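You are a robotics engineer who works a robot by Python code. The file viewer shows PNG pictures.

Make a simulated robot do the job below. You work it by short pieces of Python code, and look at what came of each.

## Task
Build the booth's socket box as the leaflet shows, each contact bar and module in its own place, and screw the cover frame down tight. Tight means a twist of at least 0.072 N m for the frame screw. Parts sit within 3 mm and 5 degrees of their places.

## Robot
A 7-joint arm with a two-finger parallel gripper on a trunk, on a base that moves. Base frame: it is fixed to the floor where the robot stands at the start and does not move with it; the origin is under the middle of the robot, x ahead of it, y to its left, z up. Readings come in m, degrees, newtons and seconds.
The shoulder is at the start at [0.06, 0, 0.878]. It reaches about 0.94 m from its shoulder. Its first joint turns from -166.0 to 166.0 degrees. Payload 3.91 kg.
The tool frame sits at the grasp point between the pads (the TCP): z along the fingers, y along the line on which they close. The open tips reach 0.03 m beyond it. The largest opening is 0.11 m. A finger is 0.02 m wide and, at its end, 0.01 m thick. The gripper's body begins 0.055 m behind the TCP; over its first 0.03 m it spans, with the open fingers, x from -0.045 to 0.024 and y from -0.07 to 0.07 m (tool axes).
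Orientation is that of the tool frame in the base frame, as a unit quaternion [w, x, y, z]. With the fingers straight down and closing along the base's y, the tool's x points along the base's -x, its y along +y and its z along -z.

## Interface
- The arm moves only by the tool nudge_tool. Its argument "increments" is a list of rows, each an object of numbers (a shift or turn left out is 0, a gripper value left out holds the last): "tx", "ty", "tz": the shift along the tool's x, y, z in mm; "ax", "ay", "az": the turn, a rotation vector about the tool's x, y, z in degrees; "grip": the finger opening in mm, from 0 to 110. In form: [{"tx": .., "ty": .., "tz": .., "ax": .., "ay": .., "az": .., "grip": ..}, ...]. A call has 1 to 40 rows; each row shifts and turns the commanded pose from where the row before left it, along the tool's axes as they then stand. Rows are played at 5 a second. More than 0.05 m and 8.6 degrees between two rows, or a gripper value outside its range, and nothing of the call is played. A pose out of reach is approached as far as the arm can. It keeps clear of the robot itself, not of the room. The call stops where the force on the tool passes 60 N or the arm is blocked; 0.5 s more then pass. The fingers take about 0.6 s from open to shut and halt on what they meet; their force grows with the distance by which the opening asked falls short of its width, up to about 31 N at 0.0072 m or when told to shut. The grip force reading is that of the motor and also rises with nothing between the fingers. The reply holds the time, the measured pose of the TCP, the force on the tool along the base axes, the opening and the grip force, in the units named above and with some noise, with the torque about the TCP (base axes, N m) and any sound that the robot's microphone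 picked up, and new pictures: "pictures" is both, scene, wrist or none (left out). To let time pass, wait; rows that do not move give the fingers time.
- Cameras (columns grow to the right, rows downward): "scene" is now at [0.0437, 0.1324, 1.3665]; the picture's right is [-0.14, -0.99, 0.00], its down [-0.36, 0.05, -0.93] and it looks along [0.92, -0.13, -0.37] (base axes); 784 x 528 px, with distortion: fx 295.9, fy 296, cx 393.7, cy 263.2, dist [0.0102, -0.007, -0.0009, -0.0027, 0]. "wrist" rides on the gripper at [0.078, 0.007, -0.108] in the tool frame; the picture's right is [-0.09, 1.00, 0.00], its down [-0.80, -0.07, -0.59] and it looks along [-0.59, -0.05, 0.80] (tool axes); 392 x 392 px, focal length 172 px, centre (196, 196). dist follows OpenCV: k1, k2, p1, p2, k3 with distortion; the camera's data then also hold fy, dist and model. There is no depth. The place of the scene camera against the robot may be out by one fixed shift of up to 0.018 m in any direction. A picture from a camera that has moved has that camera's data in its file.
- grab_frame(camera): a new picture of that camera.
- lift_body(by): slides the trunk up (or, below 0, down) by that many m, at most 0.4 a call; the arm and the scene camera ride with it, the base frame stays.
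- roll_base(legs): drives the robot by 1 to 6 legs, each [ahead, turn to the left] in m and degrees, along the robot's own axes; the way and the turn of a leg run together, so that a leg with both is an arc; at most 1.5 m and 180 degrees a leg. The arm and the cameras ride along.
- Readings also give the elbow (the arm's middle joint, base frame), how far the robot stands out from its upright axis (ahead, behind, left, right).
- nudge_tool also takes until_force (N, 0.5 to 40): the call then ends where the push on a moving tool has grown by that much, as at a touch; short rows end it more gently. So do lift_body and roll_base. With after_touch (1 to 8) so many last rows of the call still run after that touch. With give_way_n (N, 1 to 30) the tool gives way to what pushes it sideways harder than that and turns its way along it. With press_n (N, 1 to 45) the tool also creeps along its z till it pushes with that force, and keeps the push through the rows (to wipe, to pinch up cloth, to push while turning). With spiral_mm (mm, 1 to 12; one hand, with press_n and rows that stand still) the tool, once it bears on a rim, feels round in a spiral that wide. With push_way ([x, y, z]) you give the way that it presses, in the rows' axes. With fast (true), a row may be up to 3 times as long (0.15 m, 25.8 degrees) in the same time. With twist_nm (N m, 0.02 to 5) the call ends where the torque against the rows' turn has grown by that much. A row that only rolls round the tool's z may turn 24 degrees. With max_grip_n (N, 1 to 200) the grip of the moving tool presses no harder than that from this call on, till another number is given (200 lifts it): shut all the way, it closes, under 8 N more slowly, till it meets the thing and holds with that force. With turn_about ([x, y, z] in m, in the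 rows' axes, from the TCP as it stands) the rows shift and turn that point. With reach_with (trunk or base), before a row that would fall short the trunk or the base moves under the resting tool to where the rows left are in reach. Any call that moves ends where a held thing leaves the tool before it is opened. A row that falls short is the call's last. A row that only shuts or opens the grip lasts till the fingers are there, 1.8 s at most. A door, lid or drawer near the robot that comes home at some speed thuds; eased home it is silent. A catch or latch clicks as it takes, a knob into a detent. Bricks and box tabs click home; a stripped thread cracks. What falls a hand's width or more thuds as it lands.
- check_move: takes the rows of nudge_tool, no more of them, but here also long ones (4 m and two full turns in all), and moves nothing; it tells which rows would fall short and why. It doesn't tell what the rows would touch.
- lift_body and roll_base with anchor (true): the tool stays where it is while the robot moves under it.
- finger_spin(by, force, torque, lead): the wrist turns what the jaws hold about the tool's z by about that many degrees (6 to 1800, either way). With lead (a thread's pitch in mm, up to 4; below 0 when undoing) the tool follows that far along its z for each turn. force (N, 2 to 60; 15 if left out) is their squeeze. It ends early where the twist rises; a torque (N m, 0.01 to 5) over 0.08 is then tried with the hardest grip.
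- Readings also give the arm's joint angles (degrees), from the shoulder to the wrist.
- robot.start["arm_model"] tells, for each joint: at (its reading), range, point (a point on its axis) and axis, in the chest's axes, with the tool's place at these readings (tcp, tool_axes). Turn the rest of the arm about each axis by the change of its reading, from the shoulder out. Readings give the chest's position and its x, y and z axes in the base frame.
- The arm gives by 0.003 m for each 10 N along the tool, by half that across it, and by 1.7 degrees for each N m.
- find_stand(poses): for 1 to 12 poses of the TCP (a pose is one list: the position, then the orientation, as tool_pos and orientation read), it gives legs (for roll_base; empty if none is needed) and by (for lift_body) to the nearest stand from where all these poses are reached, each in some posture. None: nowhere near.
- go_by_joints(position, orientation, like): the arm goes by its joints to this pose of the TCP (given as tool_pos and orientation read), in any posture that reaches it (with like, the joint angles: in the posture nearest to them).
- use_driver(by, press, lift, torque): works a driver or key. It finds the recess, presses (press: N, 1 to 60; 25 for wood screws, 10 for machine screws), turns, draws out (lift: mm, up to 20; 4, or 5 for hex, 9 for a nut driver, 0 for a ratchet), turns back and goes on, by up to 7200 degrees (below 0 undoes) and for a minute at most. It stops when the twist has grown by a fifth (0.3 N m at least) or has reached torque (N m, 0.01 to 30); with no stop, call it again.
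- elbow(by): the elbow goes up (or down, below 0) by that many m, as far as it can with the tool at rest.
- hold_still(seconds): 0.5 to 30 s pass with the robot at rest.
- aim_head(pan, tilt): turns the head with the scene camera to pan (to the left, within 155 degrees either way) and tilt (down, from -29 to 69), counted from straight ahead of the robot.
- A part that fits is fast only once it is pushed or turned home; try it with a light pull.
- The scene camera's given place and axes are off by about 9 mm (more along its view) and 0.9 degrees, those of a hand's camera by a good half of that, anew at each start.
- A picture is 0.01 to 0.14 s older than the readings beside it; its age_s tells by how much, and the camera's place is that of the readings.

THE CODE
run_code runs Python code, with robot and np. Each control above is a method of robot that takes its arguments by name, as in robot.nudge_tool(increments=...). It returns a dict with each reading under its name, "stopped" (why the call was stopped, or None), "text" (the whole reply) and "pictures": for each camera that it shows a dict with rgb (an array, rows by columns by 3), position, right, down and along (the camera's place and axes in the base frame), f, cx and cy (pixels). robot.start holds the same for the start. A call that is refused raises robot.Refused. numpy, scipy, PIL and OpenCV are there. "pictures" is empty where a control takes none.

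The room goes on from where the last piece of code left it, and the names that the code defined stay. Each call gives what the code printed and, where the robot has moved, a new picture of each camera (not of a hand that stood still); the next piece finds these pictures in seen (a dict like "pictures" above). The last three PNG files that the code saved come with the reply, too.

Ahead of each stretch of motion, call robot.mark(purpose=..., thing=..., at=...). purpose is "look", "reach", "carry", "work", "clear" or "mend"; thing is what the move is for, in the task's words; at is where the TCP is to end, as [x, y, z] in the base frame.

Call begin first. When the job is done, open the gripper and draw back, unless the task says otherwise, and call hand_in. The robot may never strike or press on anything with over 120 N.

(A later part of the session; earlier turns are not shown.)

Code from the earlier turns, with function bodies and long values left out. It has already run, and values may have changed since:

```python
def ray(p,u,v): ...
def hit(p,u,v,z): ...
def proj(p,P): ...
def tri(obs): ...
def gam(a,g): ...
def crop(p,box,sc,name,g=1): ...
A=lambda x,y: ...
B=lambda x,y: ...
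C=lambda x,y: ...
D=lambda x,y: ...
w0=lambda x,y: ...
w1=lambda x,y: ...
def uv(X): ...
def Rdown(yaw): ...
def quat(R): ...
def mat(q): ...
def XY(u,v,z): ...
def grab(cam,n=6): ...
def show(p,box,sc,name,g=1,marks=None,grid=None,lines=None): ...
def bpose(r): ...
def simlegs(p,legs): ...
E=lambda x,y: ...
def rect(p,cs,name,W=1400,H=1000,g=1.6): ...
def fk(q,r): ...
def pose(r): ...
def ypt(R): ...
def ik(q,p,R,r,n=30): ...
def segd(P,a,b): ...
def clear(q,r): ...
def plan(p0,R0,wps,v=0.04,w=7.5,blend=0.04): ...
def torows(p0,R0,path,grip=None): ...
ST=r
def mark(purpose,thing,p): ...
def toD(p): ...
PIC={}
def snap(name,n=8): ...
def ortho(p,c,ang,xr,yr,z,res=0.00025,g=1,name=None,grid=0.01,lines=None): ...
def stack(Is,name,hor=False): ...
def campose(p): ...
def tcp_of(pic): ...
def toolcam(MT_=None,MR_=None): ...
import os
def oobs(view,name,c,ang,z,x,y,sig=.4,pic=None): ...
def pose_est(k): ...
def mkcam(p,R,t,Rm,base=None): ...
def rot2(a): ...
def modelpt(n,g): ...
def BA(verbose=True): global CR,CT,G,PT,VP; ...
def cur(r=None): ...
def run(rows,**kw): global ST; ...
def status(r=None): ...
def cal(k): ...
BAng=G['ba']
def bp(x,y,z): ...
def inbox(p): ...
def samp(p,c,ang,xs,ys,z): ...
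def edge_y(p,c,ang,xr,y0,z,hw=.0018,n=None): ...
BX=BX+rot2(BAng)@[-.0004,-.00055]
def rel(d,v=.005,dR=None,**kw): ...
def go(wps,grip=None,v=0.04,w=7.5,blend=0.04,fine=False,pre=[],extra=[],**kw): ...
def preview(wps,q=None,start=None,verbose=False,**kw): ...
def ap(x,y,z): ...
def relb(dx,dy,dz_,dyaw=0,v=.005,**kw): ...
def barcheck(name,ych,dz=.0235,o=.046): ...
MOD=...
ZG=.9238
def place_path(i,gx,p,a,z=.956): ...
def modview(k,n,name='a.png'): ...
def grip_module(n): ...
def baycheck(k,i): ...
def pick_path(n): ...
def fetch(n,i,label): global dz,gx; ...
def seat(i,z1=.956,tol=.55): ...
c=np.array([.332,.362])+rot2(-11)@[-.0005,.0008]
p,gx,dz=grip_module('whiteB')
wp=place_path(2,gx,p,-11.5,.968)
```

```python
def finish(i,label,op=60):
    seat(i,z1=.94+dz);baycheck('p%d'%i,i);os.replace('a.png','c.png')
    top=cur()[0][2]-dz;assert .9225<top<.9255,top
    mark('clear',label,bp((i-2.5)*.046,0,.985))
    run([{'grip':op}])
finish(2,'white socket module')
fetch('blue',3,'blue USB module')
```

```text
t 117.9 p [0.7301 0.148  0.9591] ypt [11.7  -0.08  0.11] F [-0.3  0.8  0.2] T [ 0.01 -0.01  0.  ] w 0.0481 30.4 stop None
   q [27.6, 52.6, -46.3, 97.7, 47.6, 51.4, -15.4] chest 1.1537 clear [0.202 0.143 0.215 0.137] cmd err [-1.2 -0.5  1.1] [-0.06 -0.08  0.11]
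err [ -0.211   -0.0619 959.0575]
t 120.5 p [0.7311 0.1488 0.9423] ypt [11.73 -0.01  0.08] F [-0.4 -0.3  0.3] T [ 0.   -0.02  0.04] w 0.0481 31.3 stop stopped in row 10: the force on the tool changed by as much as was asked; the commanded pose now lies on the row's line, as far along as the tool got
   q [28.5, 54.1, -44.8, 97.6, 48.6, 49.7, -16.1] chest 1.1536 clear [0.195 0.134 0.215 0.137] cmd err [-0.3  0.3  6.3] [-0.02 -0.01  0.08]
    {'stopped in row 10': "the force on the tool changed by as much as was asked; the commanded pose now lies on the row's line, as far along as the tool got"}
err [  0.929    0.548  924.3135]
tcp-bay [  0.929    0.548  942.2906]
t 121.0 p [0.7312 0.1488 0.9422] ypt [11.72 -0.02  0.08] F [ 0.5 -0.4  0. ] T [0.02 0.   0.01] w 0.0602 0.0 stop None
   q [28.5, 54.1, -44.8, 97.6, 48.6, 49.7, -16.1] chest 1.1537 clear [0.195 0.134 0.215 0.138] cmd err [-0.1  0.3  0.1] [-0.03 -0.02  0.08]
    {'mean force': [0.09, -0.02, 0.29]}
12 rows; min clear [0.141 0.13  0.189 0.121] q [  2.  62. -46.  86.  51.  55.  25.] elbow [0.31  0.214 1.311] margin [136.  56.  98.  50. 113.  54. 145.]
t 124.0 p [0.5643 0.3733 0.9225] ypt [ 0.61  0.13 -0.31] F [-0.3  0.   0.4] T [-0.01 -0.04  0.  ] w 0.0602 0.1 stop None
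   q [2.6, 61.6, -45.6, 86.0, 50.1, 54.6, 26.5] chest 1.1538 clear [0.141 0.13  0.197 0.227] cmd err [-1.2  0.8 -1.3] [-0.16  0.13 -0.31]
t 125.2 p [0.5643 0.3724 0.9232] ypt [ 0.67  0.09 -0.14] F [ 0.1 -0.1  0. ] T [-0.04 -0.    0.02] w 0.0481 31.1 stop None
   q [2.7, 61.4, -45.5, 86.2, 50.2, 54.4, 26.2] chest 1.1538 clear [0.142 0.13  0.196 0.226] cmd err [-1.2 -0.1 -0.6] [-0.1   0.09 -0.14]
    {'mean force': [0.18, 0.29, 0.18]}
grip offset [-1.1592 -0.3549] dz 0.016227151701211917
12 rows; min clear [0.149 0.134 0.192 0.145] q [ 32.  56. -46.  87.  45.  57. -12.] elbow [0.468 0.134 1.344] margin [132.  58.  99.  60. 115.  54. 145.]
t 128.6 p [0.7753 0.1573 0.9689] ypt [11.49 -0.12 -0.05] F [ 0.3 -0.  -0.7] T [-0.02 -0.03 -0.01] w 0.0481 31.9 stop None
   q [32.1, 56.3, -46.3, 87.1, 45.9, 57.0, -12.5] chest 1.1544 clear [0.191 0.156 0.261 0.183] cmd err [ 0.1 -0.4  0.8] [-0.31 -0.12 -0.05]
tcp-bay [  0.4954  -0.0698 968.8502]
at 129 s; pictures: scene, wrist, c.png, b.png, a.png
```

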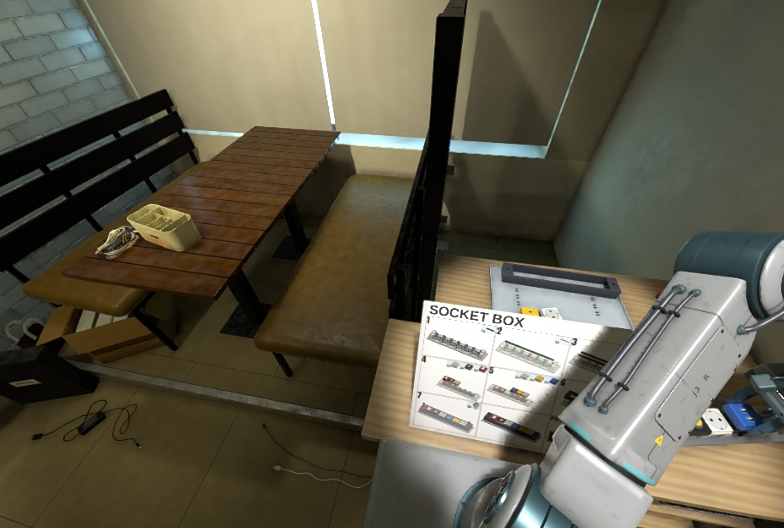

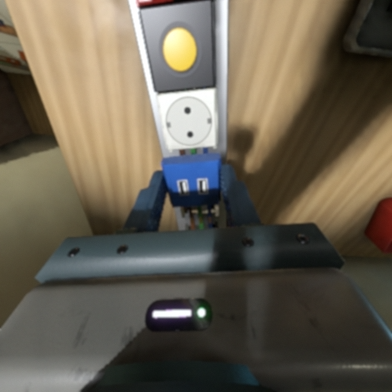

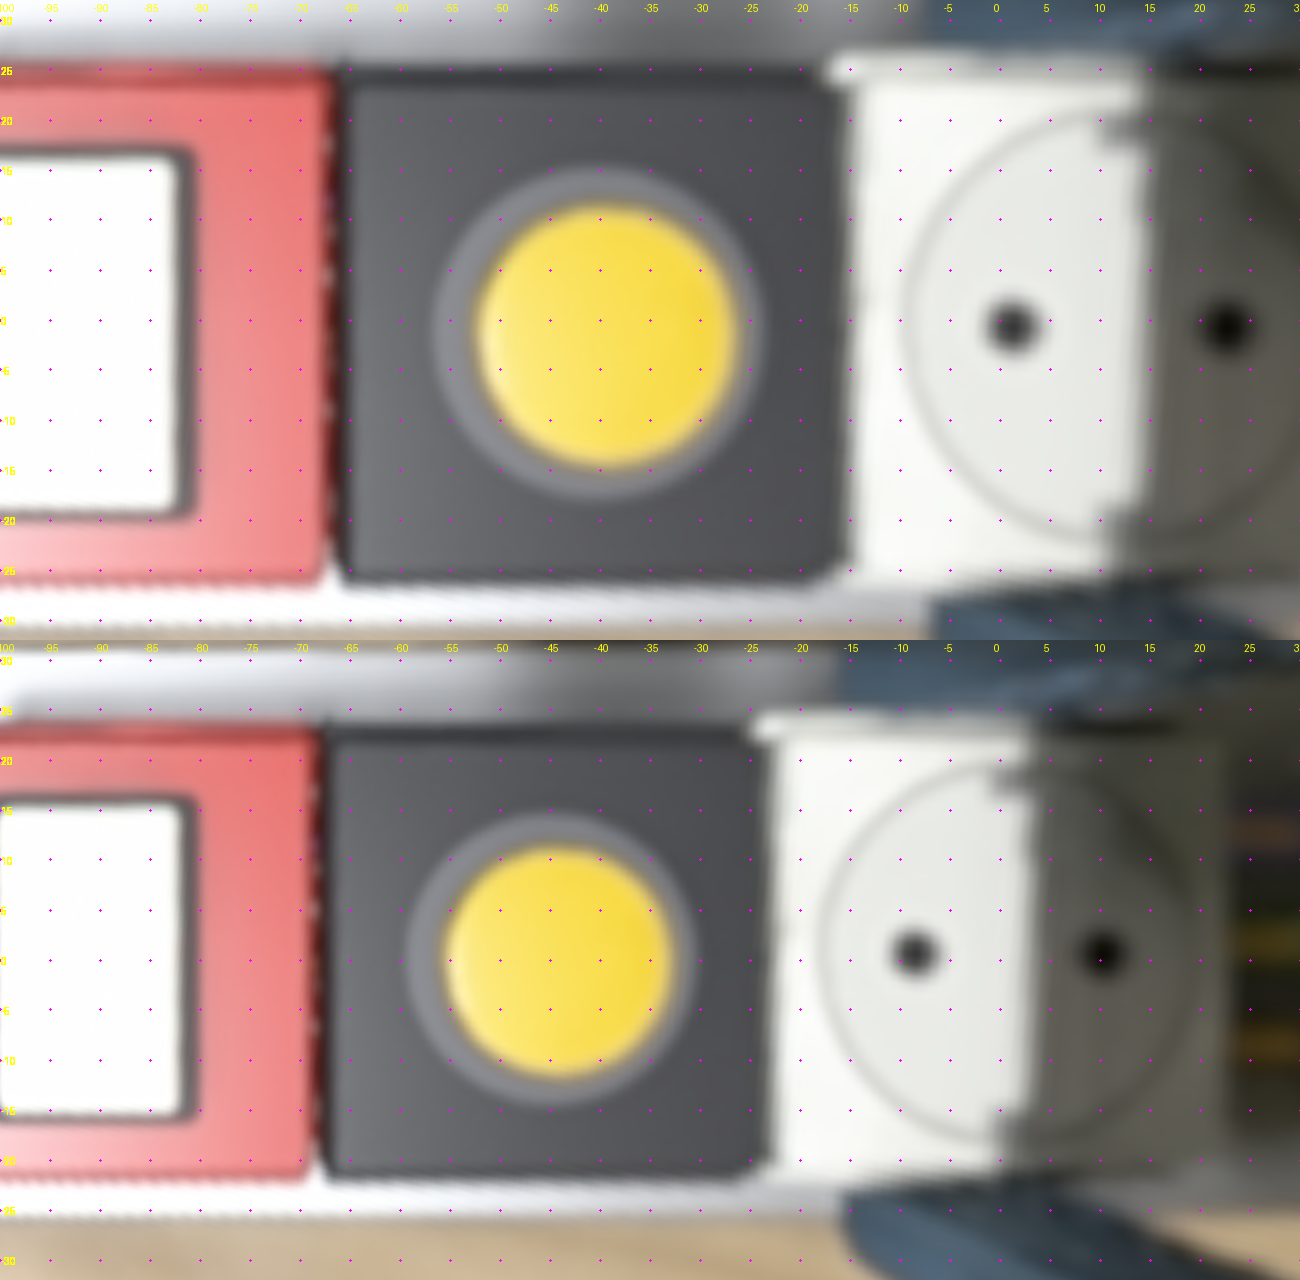

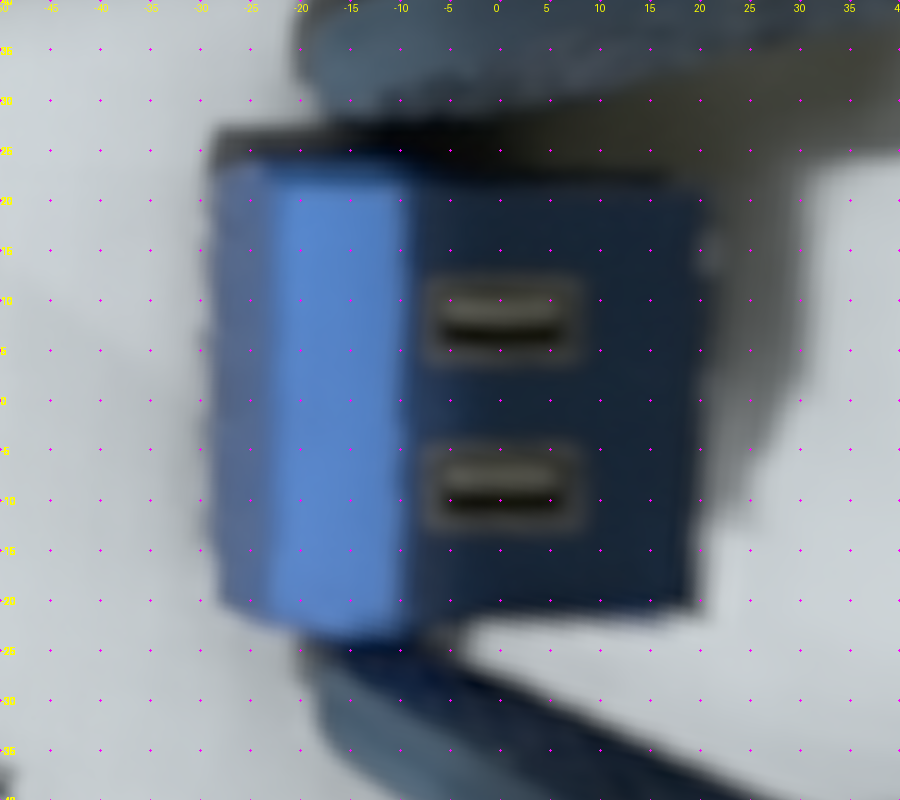

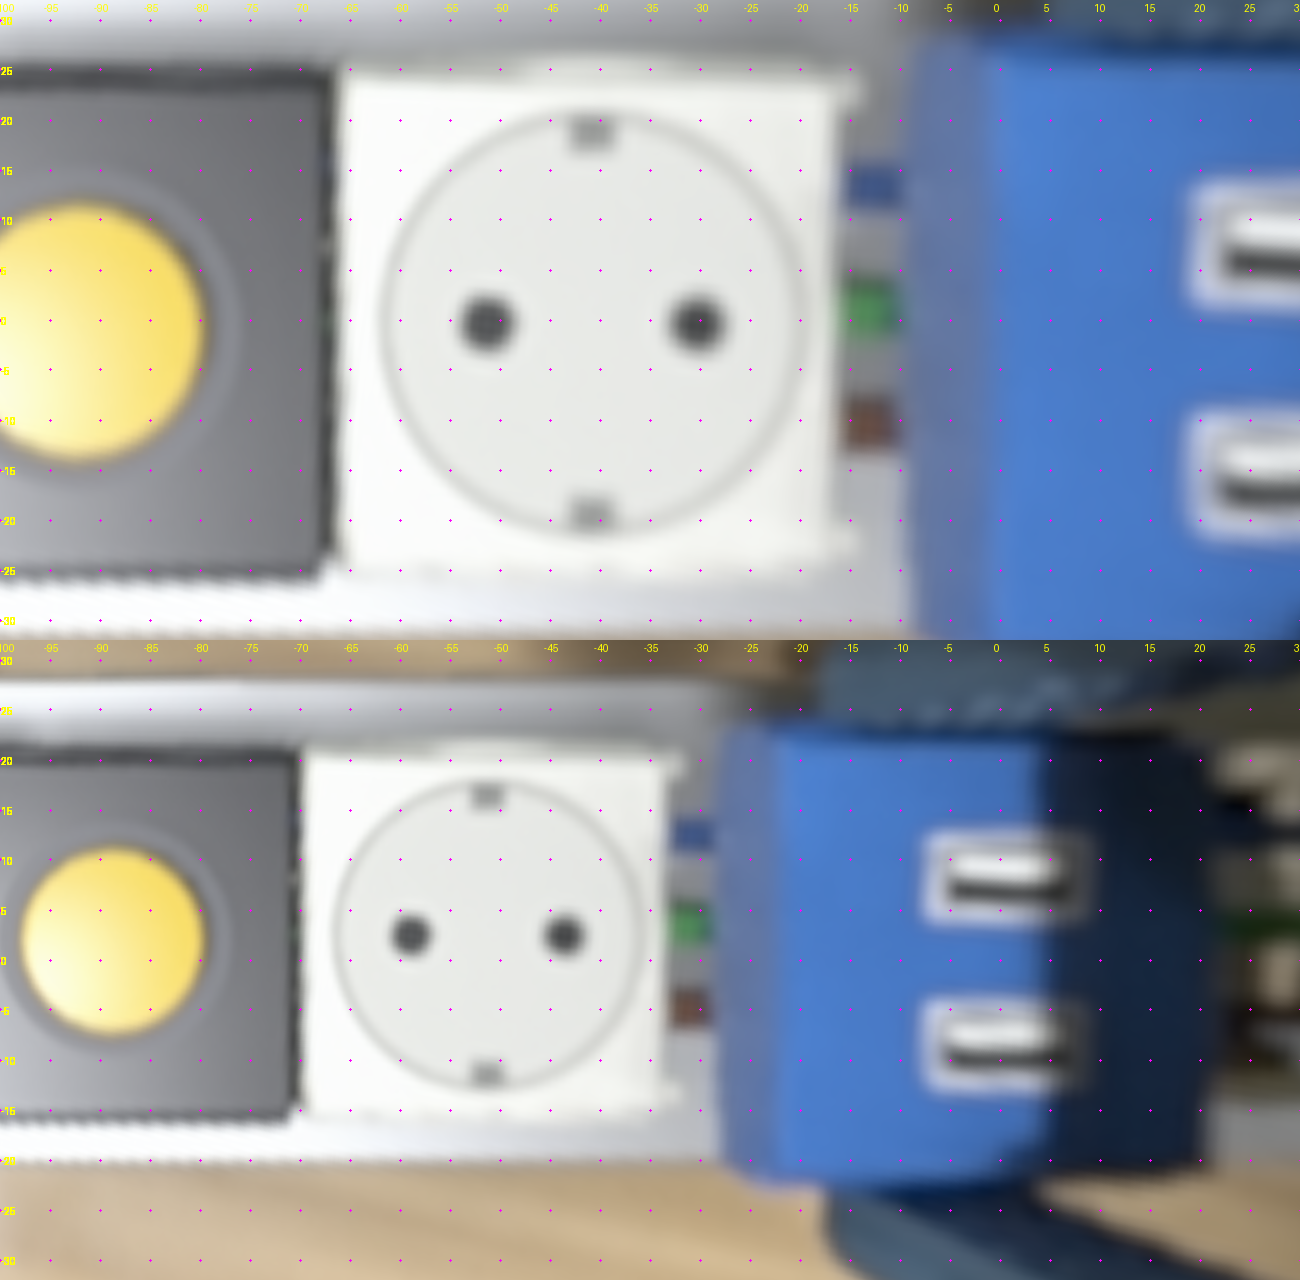

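```python
gx=-.0003
finish(3,'blue USB module',58)
fetch('yellow',4,'yellow USB module')
```

```text
t 130.0 p [0.7752 0.1577 0.9561] ypt [11.53 -0.16 -0.06] F [-0.9 -0.7  0.9] T [ 0.03 -0.02  0.01] w 0.0481 31.3 stop None
   q [32.5, 57.4, -45.4, 87.0, 46.5, 55.9, -12.7] chest 1.1544 clear [0.185 0.149 0.261 0.183] cmd err [-0.6 -0.3 -0.1] [-0.34 -0.16 -0.06]
err [ -0.4203   0.3034 956.1125]
t 130.7 p [0.7764 0.1583 0.954 ] ypt [11.48 -0.22 -0.11] F [ 0.1 -0.  -0.5] T [ 0.05  0.01 -0.01] w 0.0481 31.0 stop None
   q [32.7, 57.7, -45.3, 86.8, 46.5, 55.9, -12.7] chest 1.1544 clear [0.184 0.148 0.262 0.184] cmd err [ 0.1  0.4 -0.7] [-0.39 -0.22 -0.11]
err [  0.8777   0.6759 953.9828]
t 133.1 p [0.7757 0.158  0.9416] ypt [12.01 -0.09 -0.15] F [-0.9 -0.2  1.1] T [-0.02 -0.    0.  ] w 0.0481 31.1 stop stopped in row 9: the force on the tool changed by as much as was asked; the commanded pose now lies on the row's line, as far along as the tool got
   q [33.1, 58.6, -44.2, 87.0, 47.0, 54.3, -13.5] chest 1.1543 clear [0.18  0.141 0.261 0.183] cmd err [-0.6  0.1  5.6] [ 0.14 -0.09 -0.15]
    {'stopped in row 9': "the force on the tool changed by as much as was asked; the commanded pose now lies on the row's line, as far along as the tool got"}
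err [  0.1024   0.5108 925.3674]
tcp-bay [  0.1024   0.5108 941.5945]
t 133.7 p [0.7759 0.1569 0.9403] ypt [11.99 -0.06 -0.13] F [ 0.7 -0.4  0.3] T [-0.03 -0.05 -0.02] w 0.0579 0.1 stop None
   q [33.2, 58.6, -44.2, 87.1, 47.0, 54.3, -13.6] chest 1.1544 clear [0.18  0.141 0.261 0.184] cmd err [-0.4 -1.  -0.8] [ 0.12 -0.06 -0.13]
    {'mean force': [-0.03, 0.25, 0.34]}
17 rows; min clear [0.175 0.131 0.16  0.142] q [-19.  55. -45. 103.  53.  47.  36.] elbow [0.19  0.184 1.352] margin [131.  61.  97.  44. 111.  54. 134.]
t 137.9 p [0.3885 0.3697 0.9222] ypt [0.61 0.24 0.02] F [-0.3  0.2 -0.2] T [-0.    0.04  0.  ] w 0.0579 0.2 stop None
   q [-18.7, 55.0, -45.3, 102.5, 53.0, 46.4, 36.2] chest 1.1545 clear [0.178 0.131 0.185 0.222] cmd err [-0.8 -0.3 -1.6] [-0.16  0.24  0.02]
t 138.9 p [0.3885 0.3698 0.9226] ypt [0.6  0.23 0.05] F [-0.3 -0.1  0.2] T [-0.06  0.    0.01] w 0.0481 30.5 stop None
   q [-18.7, 54.9, -45.3, 102.5, 53.0, 46.4, 36.2] chest 1.1545 clear [0.178 0.131 0.185 0.222] cmd err [-0.8 -0.2 -1.2] [-0.17  0.23  0.05]
    {'mean force': [-0.14, -0.23, 0.17]}
grip offset [-0.8542 -0.476 ] dz 0.01563809639997349
17 rows; min clear [0.168 0.134 0.165 0.158] q [ 37.  61. -45.  75.  45.  62. -10.] elbow [0.5   0.129 1.314] margin [127.  57.  98.  44. 112.  52. 134.]
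t 143.9 p [0.8195 0.1665 0.9659] ypt [11.55 -0.13  0.07] F [ 0.   0.8 -0.1] T [-0.    0.02 -0.01] w 0.0481 31.3 stop None
   q [37.8, 60.9, -44.4, 75.3, 44.4, 61.3, -9.3] chest 1.1548 clear [0.175 0.157 0.305 0.228] cmd err [-1.1 -0.6 -2.1] [-0.25 -0.13  0.07]
tcp-bay [ -0.6982  -0.043  965.9099]
at 144 s; pictures: scene, wrist, c.png, b.png, a.png
```

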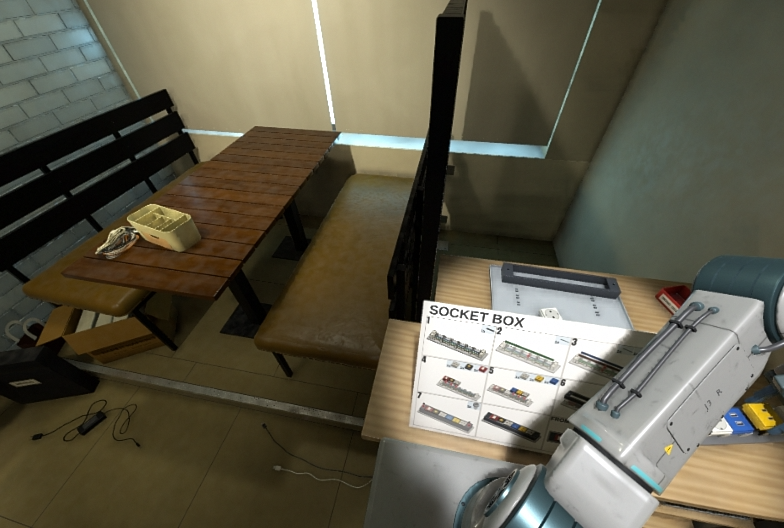

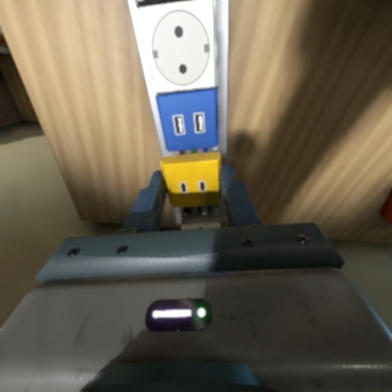

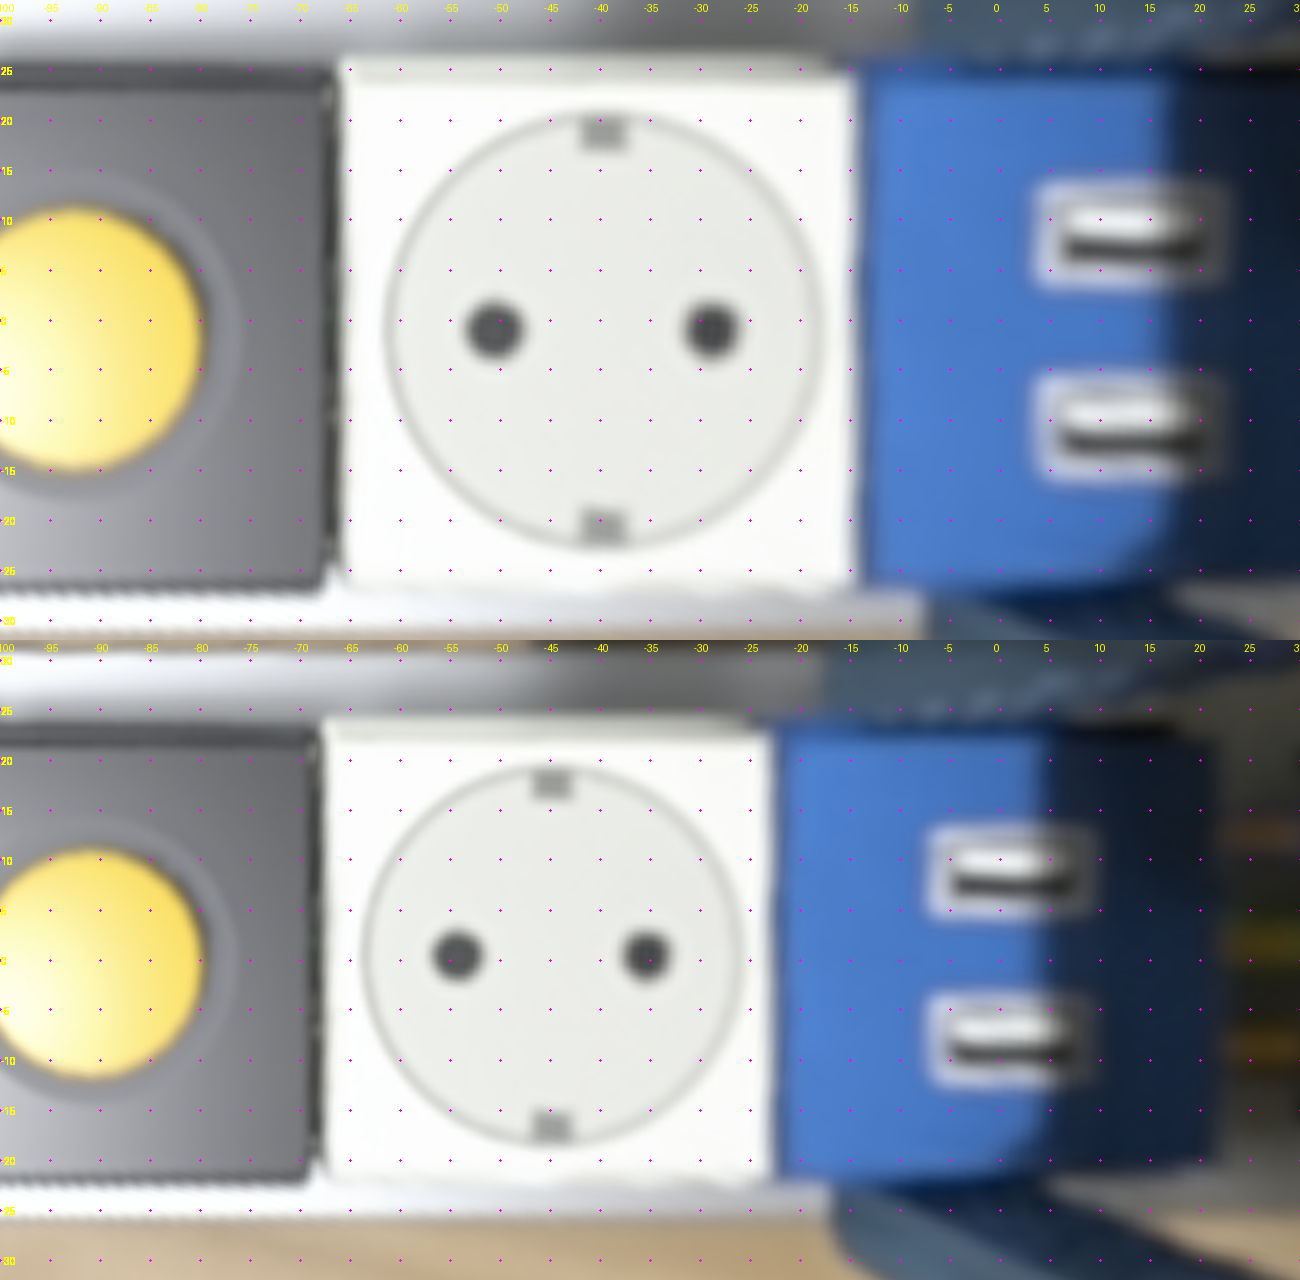

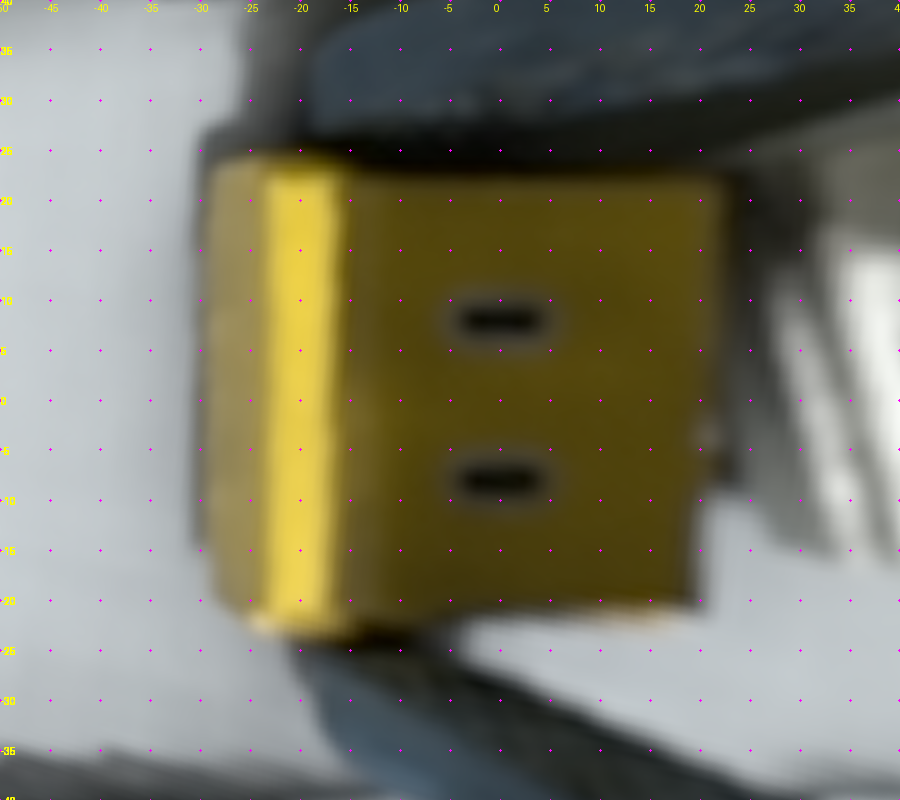

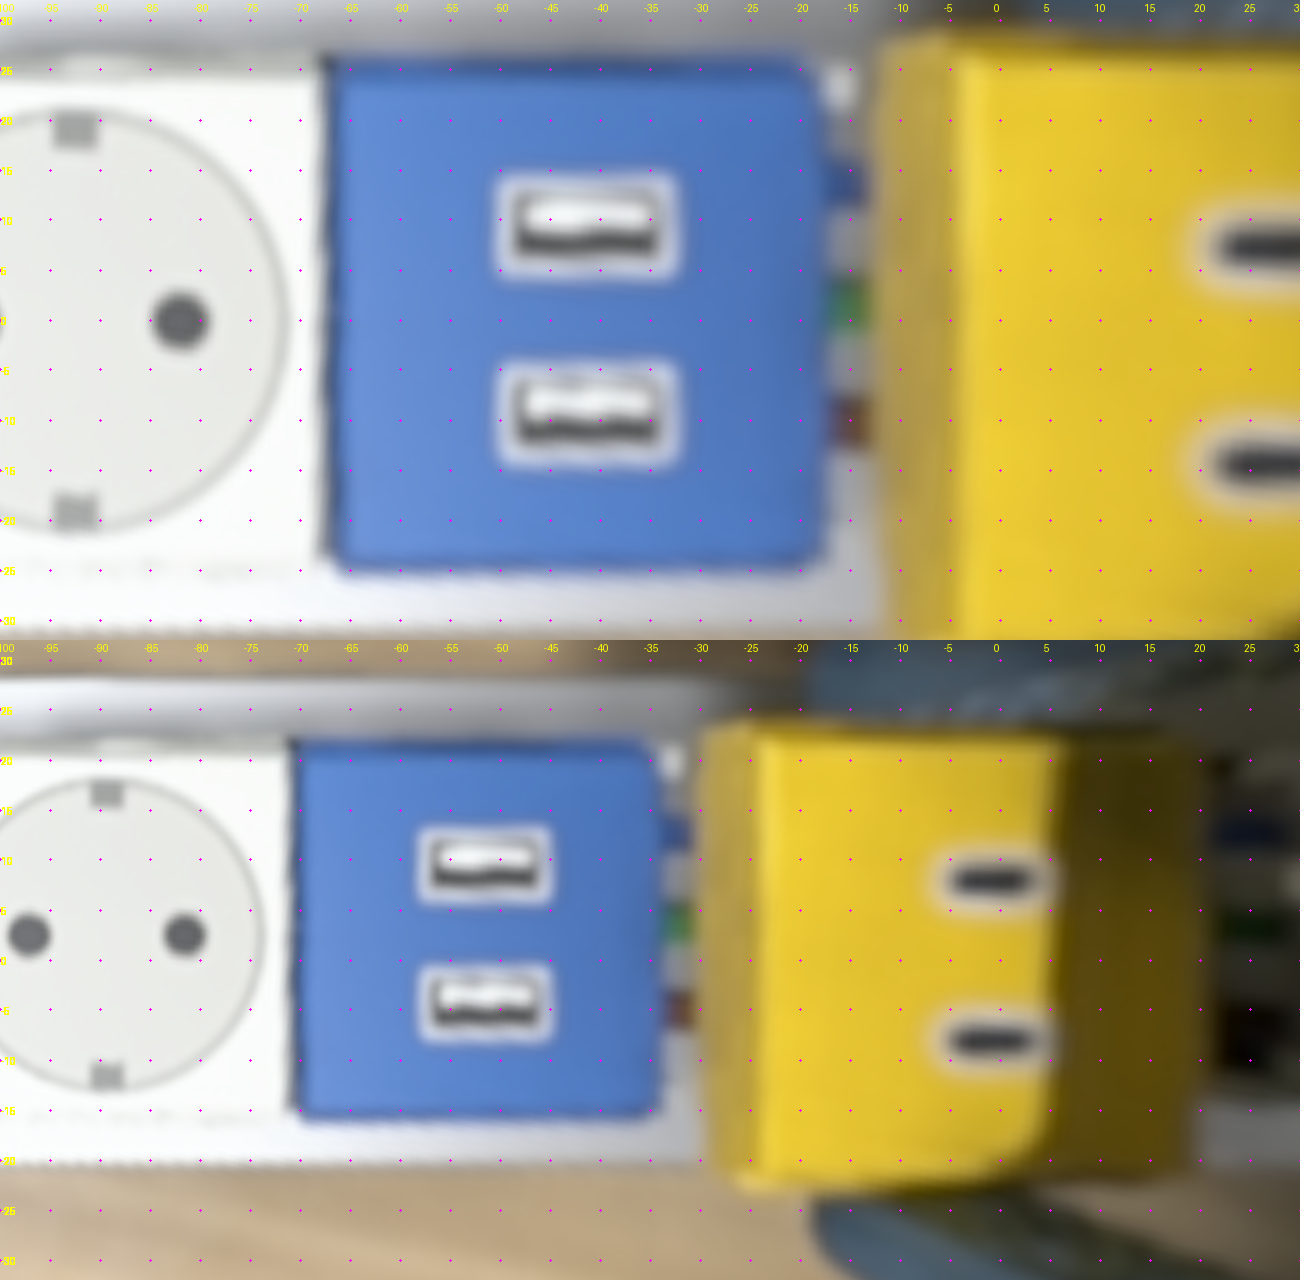

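```python
gx=0.0;dz=.0162
BX=BX+rot2(BAng)@[.0001,.0003]
finish(4,'yellow USB module',60)
wp=pick_path('whiteA');q=preview(wp,verbose=True)
preview(place_path(5,0,wp[-1][0],105.8,.94),q=q,start=(np.array(wp[-1][0]),wp[-1][1]))
```

```text
t 145.2 p [0.8227 0.1671 0.9543] ypt [11.52 -0.13  0.01] F [-0.1  0.6  0. ] T [-0.03  0.02  0.01] w 0.0481 31.0 stop None
   q [38.3, 62.2, -43.8, 74.5, 44.7, 60.7, -9.2] chest 1.1548 clear [0.168 0.15  0.308 0.23 ] cmd err [ 0.3 -0.8 -1.9] [-0.32 -0.13  0.01]
err [  1.55    -0.37   954.2549]
t 146.0 p [0.8209 0.1668 0.953 ] ypt [11.55 -0.18  0.03] F [-0.3  0.4 -0.1] T [-0.02  0.01  0.01] w 0.0481 30.7 stop None
   q [38.2, 62.2, -43.7, 74.9, 44.8, 60.4, -9.4] chest 1.1548 clear [0.168 0.15  0.307 0.229] cmd err [-0.2 -1.2 -1.7] [-0.29 -0.18  0.03]
err [ -0.1829  -0.2841 952.9782]
t 148.4 p [0.8213 0.167  0.9394] ypt [11.53  0.19  0.02] F [ 1.1 -0.8  0.3] T [-0.01 -0.01  0.  ] w 0.0481 30.9 stop stopped in row 9: the force on the tool changed by as much as was asked; the commanded pose now lies on the row's line, as far along as the tool got
   q [37.9, 63.5, -44.2, 75.1, 46.4, 59.4, -10.2] chest 1.1539 clear [0.16  0.141 0.306 0.229] cmd err [ 0.2 -1.   3.4] [-0.31  0.19  0.02]
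    {'stopped in row 9': "the force on the tool changed by as much as was asked; the commanded pose now lies on the row's line, as far along as the tool got"}
err [  0.2299  -0.1932 923.2054]
tcp-bay [  0.2299  -0.1932 939.4054]
t 149.1 p [0.8208 0.1671 0.9398] ypt [11.51  0.19  0.05] F [ 0.4  0.  -0.4] T [-0.01 -0.02 -0.04] w 0.0599 0.1 stop None
   q [37.8, 63.4, -44.1, 75.3, 46.4, 59.3, -10.2] chest 1.154 clear [0.16  0.141 0.305 0.228] cmd err [-0.4 -0.8  0.6] [-0.33  0.19  0.05]
    {'mean force': [-0.17, 0.21, 0.19]}
[0.8209 0.1674 0.9556] [ 38.  62. -45.  75.  46.  61. -10.] 0.0 [0.167 0.149 0.306 0.228] [0.503 0.13  1.308]
[0.8163 0.1726 0.9807] [ 36.  60. -46.  75.  44.  63.  -9.] 0.0 [0.178 0.159 0.301 0.224] [0.494 0.13  1.321]
[0.7913 0.197  0.9869] [ 33.  58. -45.  78.  43.  62. -12.] 0.0 [0.182 0.156 0.277 0.201] [0.474 0.138 1.333]
[0.7631 0.2245 0.9887] [ 29.  56. -44.  80.  42.  61. -15.] 0.0 [0.184 0.149 0.252 0.178] [0.453 0.147 1.341]
[0.7348 0.252  0.9905] [ 25.  55. -43.  81.  41.  60. -17.] 0.0 [0.185 0.144 0.23  0.158] [0.433 0.155 1.348]
[0.7066 0.2795 0.9923] [ 22.  54. -42.  82.  40.  59. -18.] 0.0 [0.186 0.14  0.214 0.143] [0.414 0.162 1.353]
[0.6785 0.3056 0.9938] [ 19.  54. -41.  83.  39.  59. -20.] 0.0 [0.186 0.141 0.203 0.133] [0.396 0.167 1.356]
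[0.6512 0.3227 0.9935] [ 16.  53. -40.  84.  37.  57. -23.] 0.0 [0.189 0.142 0.194 0.124] [0.38  0.169 1.362]
[0.6247 0.3313 0.9913] [ 14.  51. -39.  87.  36.  55. -28.] 0.0 [0.194 0.143 0.183 0.115] [0.365 0.169 1.37 ]
[0.5984 0.3387 0.9889] [ 11.  50. -37.  89.  35.  53. -33.] 0.0 [0.198 0.144 0.175 0.109] [0.352 0.167 1.377]
[0.572  0.3461 0.9864] [  9.  48. -35.  91.  33.  52. -37.] 0.0 [0.203 0.148 0.171 0.106] [0.339 0.165 1.384]
[0.5456 0.3535 0.984 ] [  7.  47. -34.  93.  32.  50. -41.] 0.0 [0.206 0.151 0.171 0.108] [0.327 0.163 1.389]
[0.5193 0.3609 0.9816] [  5.  46. -32.  94.  31.  49. -45.] 0.0 [0.209 0.154 0.175 0.114] [0.316 0.162 1.394]
[0.4929 0.3683 0.9792] [  3.  45. -30.  95.  29.  47. -49.] 0.0 [0.212 0.157 0.183 0.12 ] [0.305 0.16  1.397]
[0.4666 0.3757 0.9768] [  2.  45. -28.  96.  28.  46. -52.] 0.0 [0.214 0.16  0.19  0.128] [0.295 0.159 1.4  ]
[0.4489 0.3805 0.9621] [  1.  46. -26.  97.  27.  44. -56.] 0.0 [0.209 0.156 0.195 0.14 ] [0.291 0.164 1.395]
[0.4475 0.3808 0.9372] [  2.  48. -25.  97.  29.  42. -56.] 0.0 [0.199 0.145 0.195 0.153] [0.294 0.174 1.382]
[0.4475 0.3807 0.9238] [  2.  50. -25.  97.  29.  40. -57.] 0.0 [0.193 0.14  0.196 0.159] [0.296 0.179 1.374]
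18 rows; min clear [0.167 0.14  0.171 0.106] q [  2.  50. -25.  97.  29.  40. -57.] elbow [0.296 0.179 1.374] margin [126.  56. 101.  50. 118.  52. 115.]
19 rows; min clear [0.136 0.133 0.175 0.113] q [ 43.  69. -45.  60.  46.  66.  -6.] elbow [0.54  0.118 1.262] margin [121.  49. 101.  50. 118.  46. 116.]
at 149 s; pictures: scene, wrist, c.png
```

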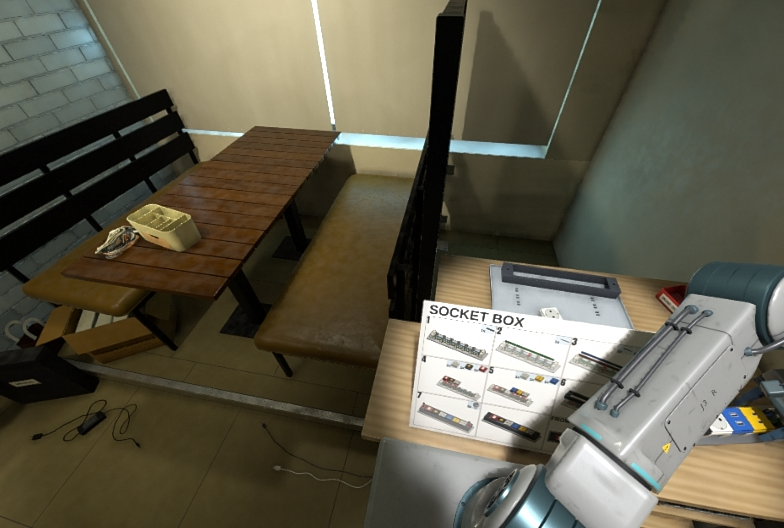

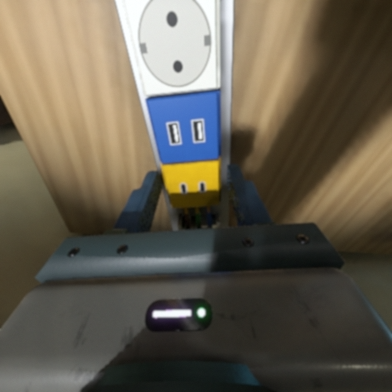

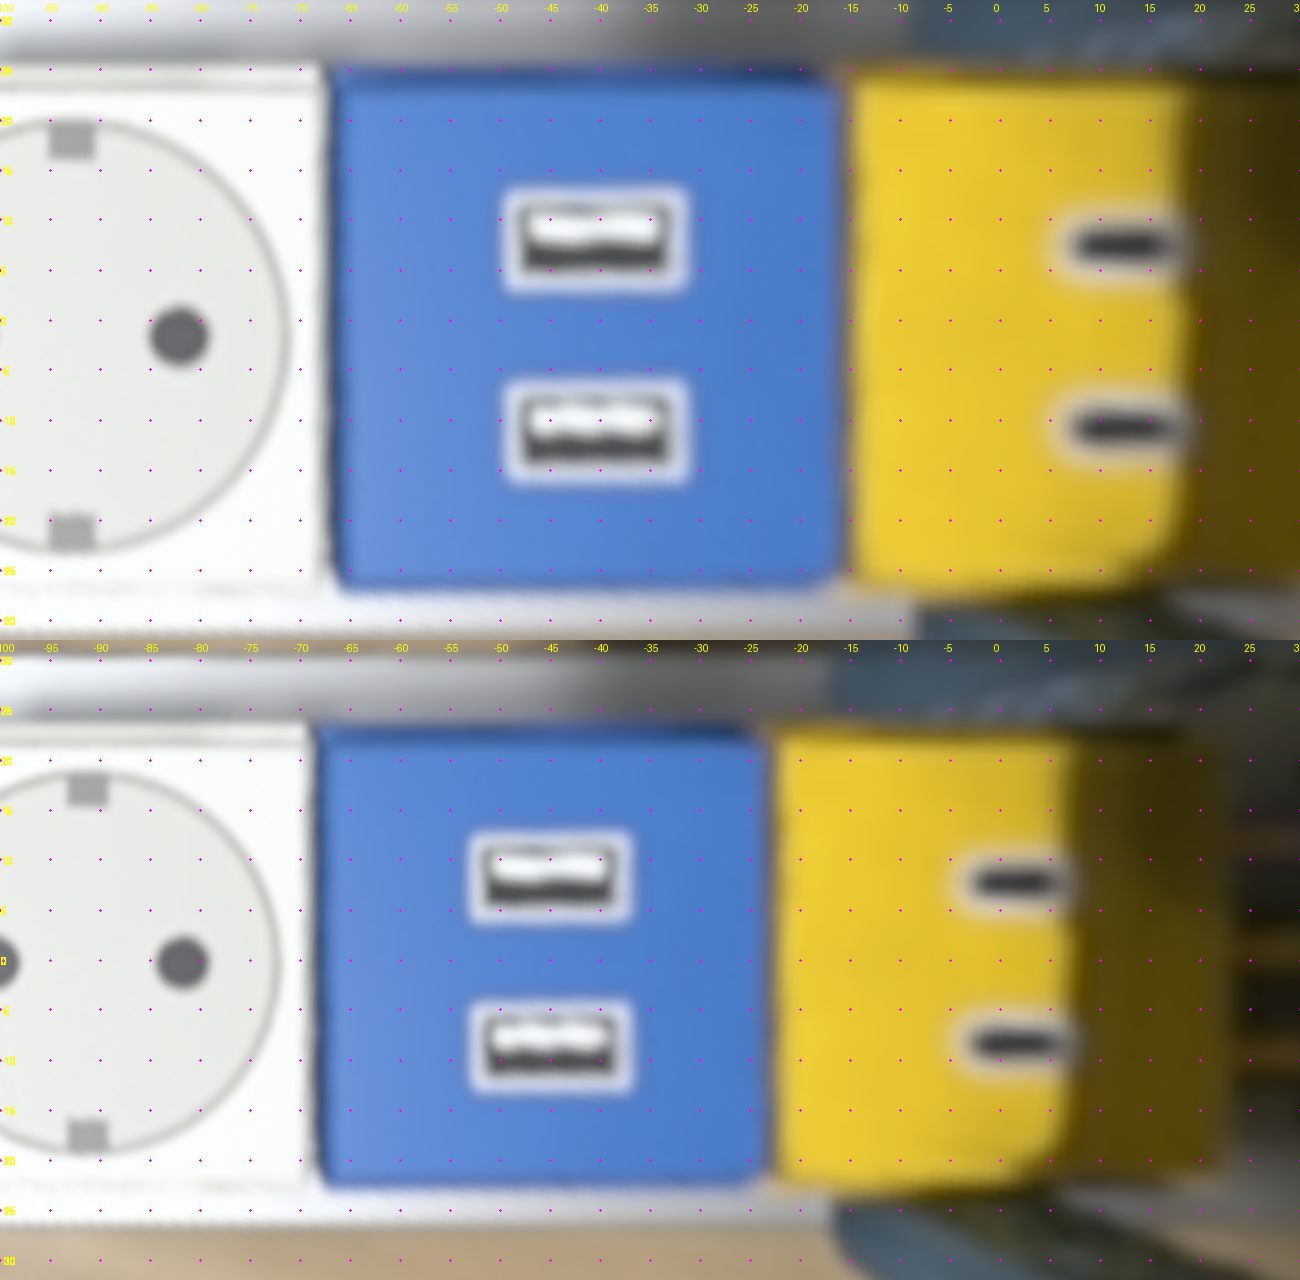

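```python
wp=pick_path('whiteA')
mark('reach','second white socket module',wp[-1][0])
go(wp,blend=.03,v=.04)
snap('gwA',12);modview('gwA','whiteA','b.png')
show(PIC['gwA'],(0,0,392,250),4,'a.png',.7,grid=20)
for k,pp in [('1',[(3,152),(30,171),(80,202)]),('0',[(87,86),(133.5,210)])]:
    print([hit(cal(k),u,v,.880) for u,v in pp])
```

```text
t 153.1 p [0.447  0.3797 0.924 ] ypt [105.71   0.16   0.06] F [0.5 0.5 0.3] T [ 0.03 -0.01 -0.02] w 0.0599 0.2 stop None
   q [2.4, 49.3, -24.0, 96.9, 28.6, 39.8, -56.3] chest 1.1541 clear [0.194 0.14  0.194 0.158] cmd err [-0.5 -1.   0.2] [-0.09  0.16  0.06]
[array([0.9455, 0.0024, 0.88  ]), array([0.9496, 0.044 , 0.88  ]), array([0.949 , 0.1345, 0.88  ])]
[array([0.9439, 0.0005, 0.88  ]), array([0.951 , 0.5899, 0.88  ])]
at 153 s; pictures: scene, wrist, b.png, a.png
```

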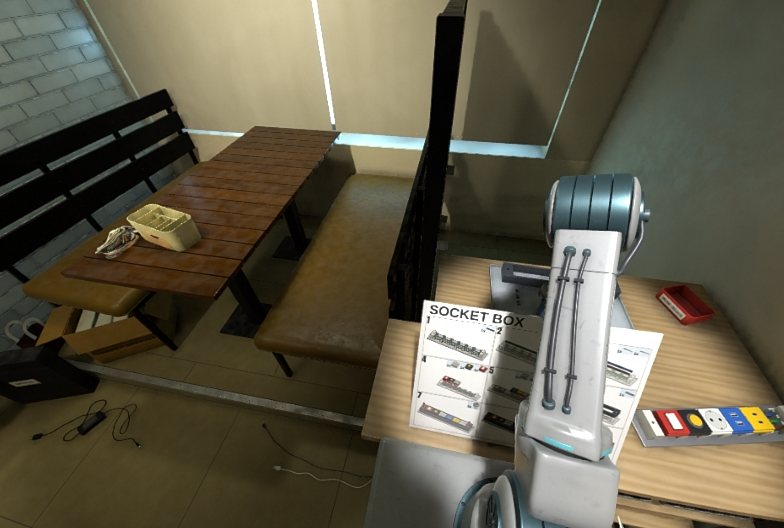

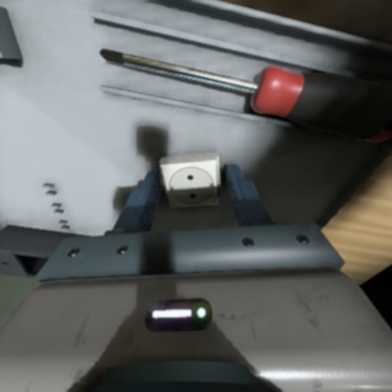

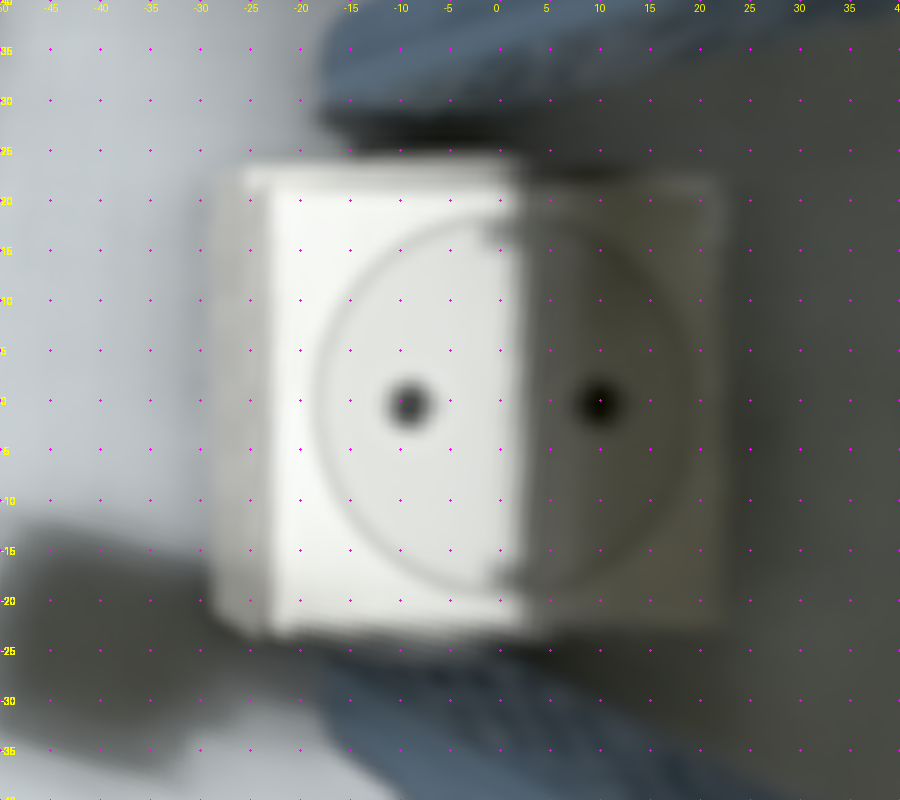

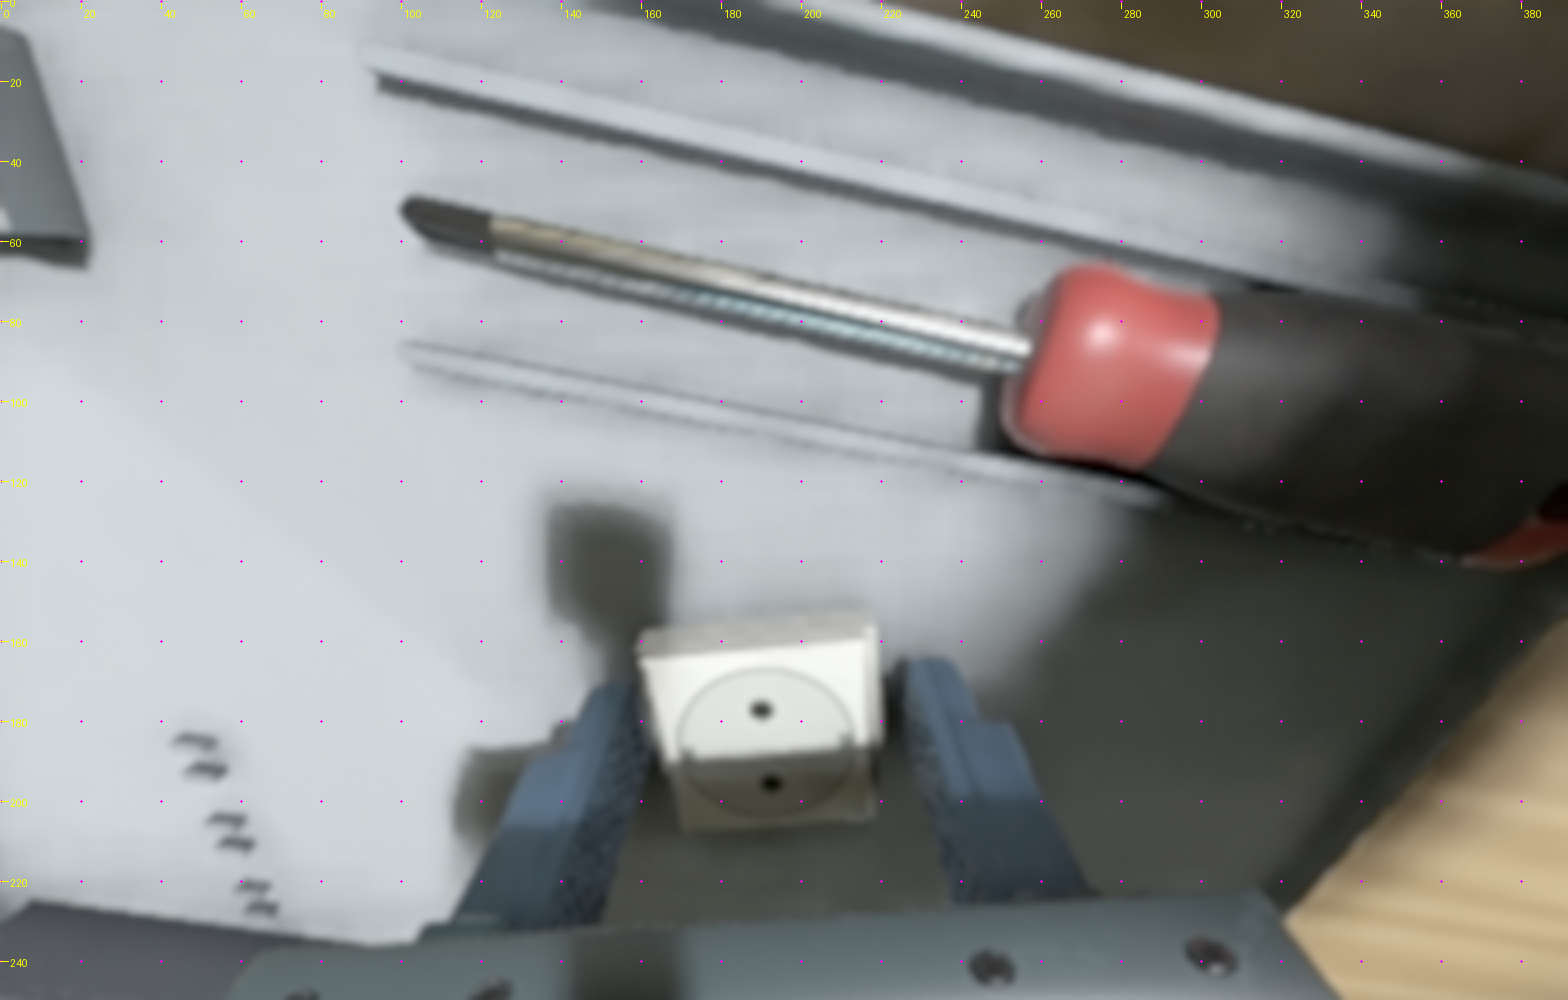

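```python
p,gx,dz=grip_module('whiteA');gx-=.0003
wp=place_path(5,gx,p,105.8,.968);preview(wp)
mark('carry','second white socket module',bp(.115,0,.941))
go(wp,v=.03,blend=.03)
baycheck('hwA',5)
```

```text
t 154.5 p [0.4468 0.3798 0.9235] ypt [105.67   0.17   0.01] F [ 0.2 -0.2 -0.3] T [-0.03  0.    0.01] w 0.048 31.1 stop None
   q [2.4, 49.4, -24.0, 96.9, 28.6, 39.8, -56.2] chest 1.1541 clear [0.193 0.139 0.194 0.159] cmd err [-0.7 -0.9 -0.3] [-0.13  0.17  0.01]
    {'mean force': [-0.05, 0.0, 0.22]}
grip offset [-1.0155  0.9745] dz 0.016480844669341188
19 rows; min clear [0.15  0.139 0.175 0.112] q [ 43.  67. -45.  60.  44.  68.  -6.] elbow [0.535 0.115 1.278] margin [121.  51. 102.  50. 120.  46. 116.]
t 159.2 p [0.8643 0.1754 0.9673] ypt [11.81  0.23 -0.13] F [-0.4 -1.3 -1.3] T [-0.    0.02  0.02] w 0.048 30.8 stop None
   q [43.0, 66.6, -44.6, 61.0, 44.0, 67.5, -5.8] chest 1.1542 clear [0.152 0.148 0.349 0.272] cmd err [-1.  -1.1 -0.7] [ 0.01  0.23 -0.13]
tcp-bay [ -0.6882  -0.6089 967.2766]
at 159 s; pictures: scene, wrist, a.png
```

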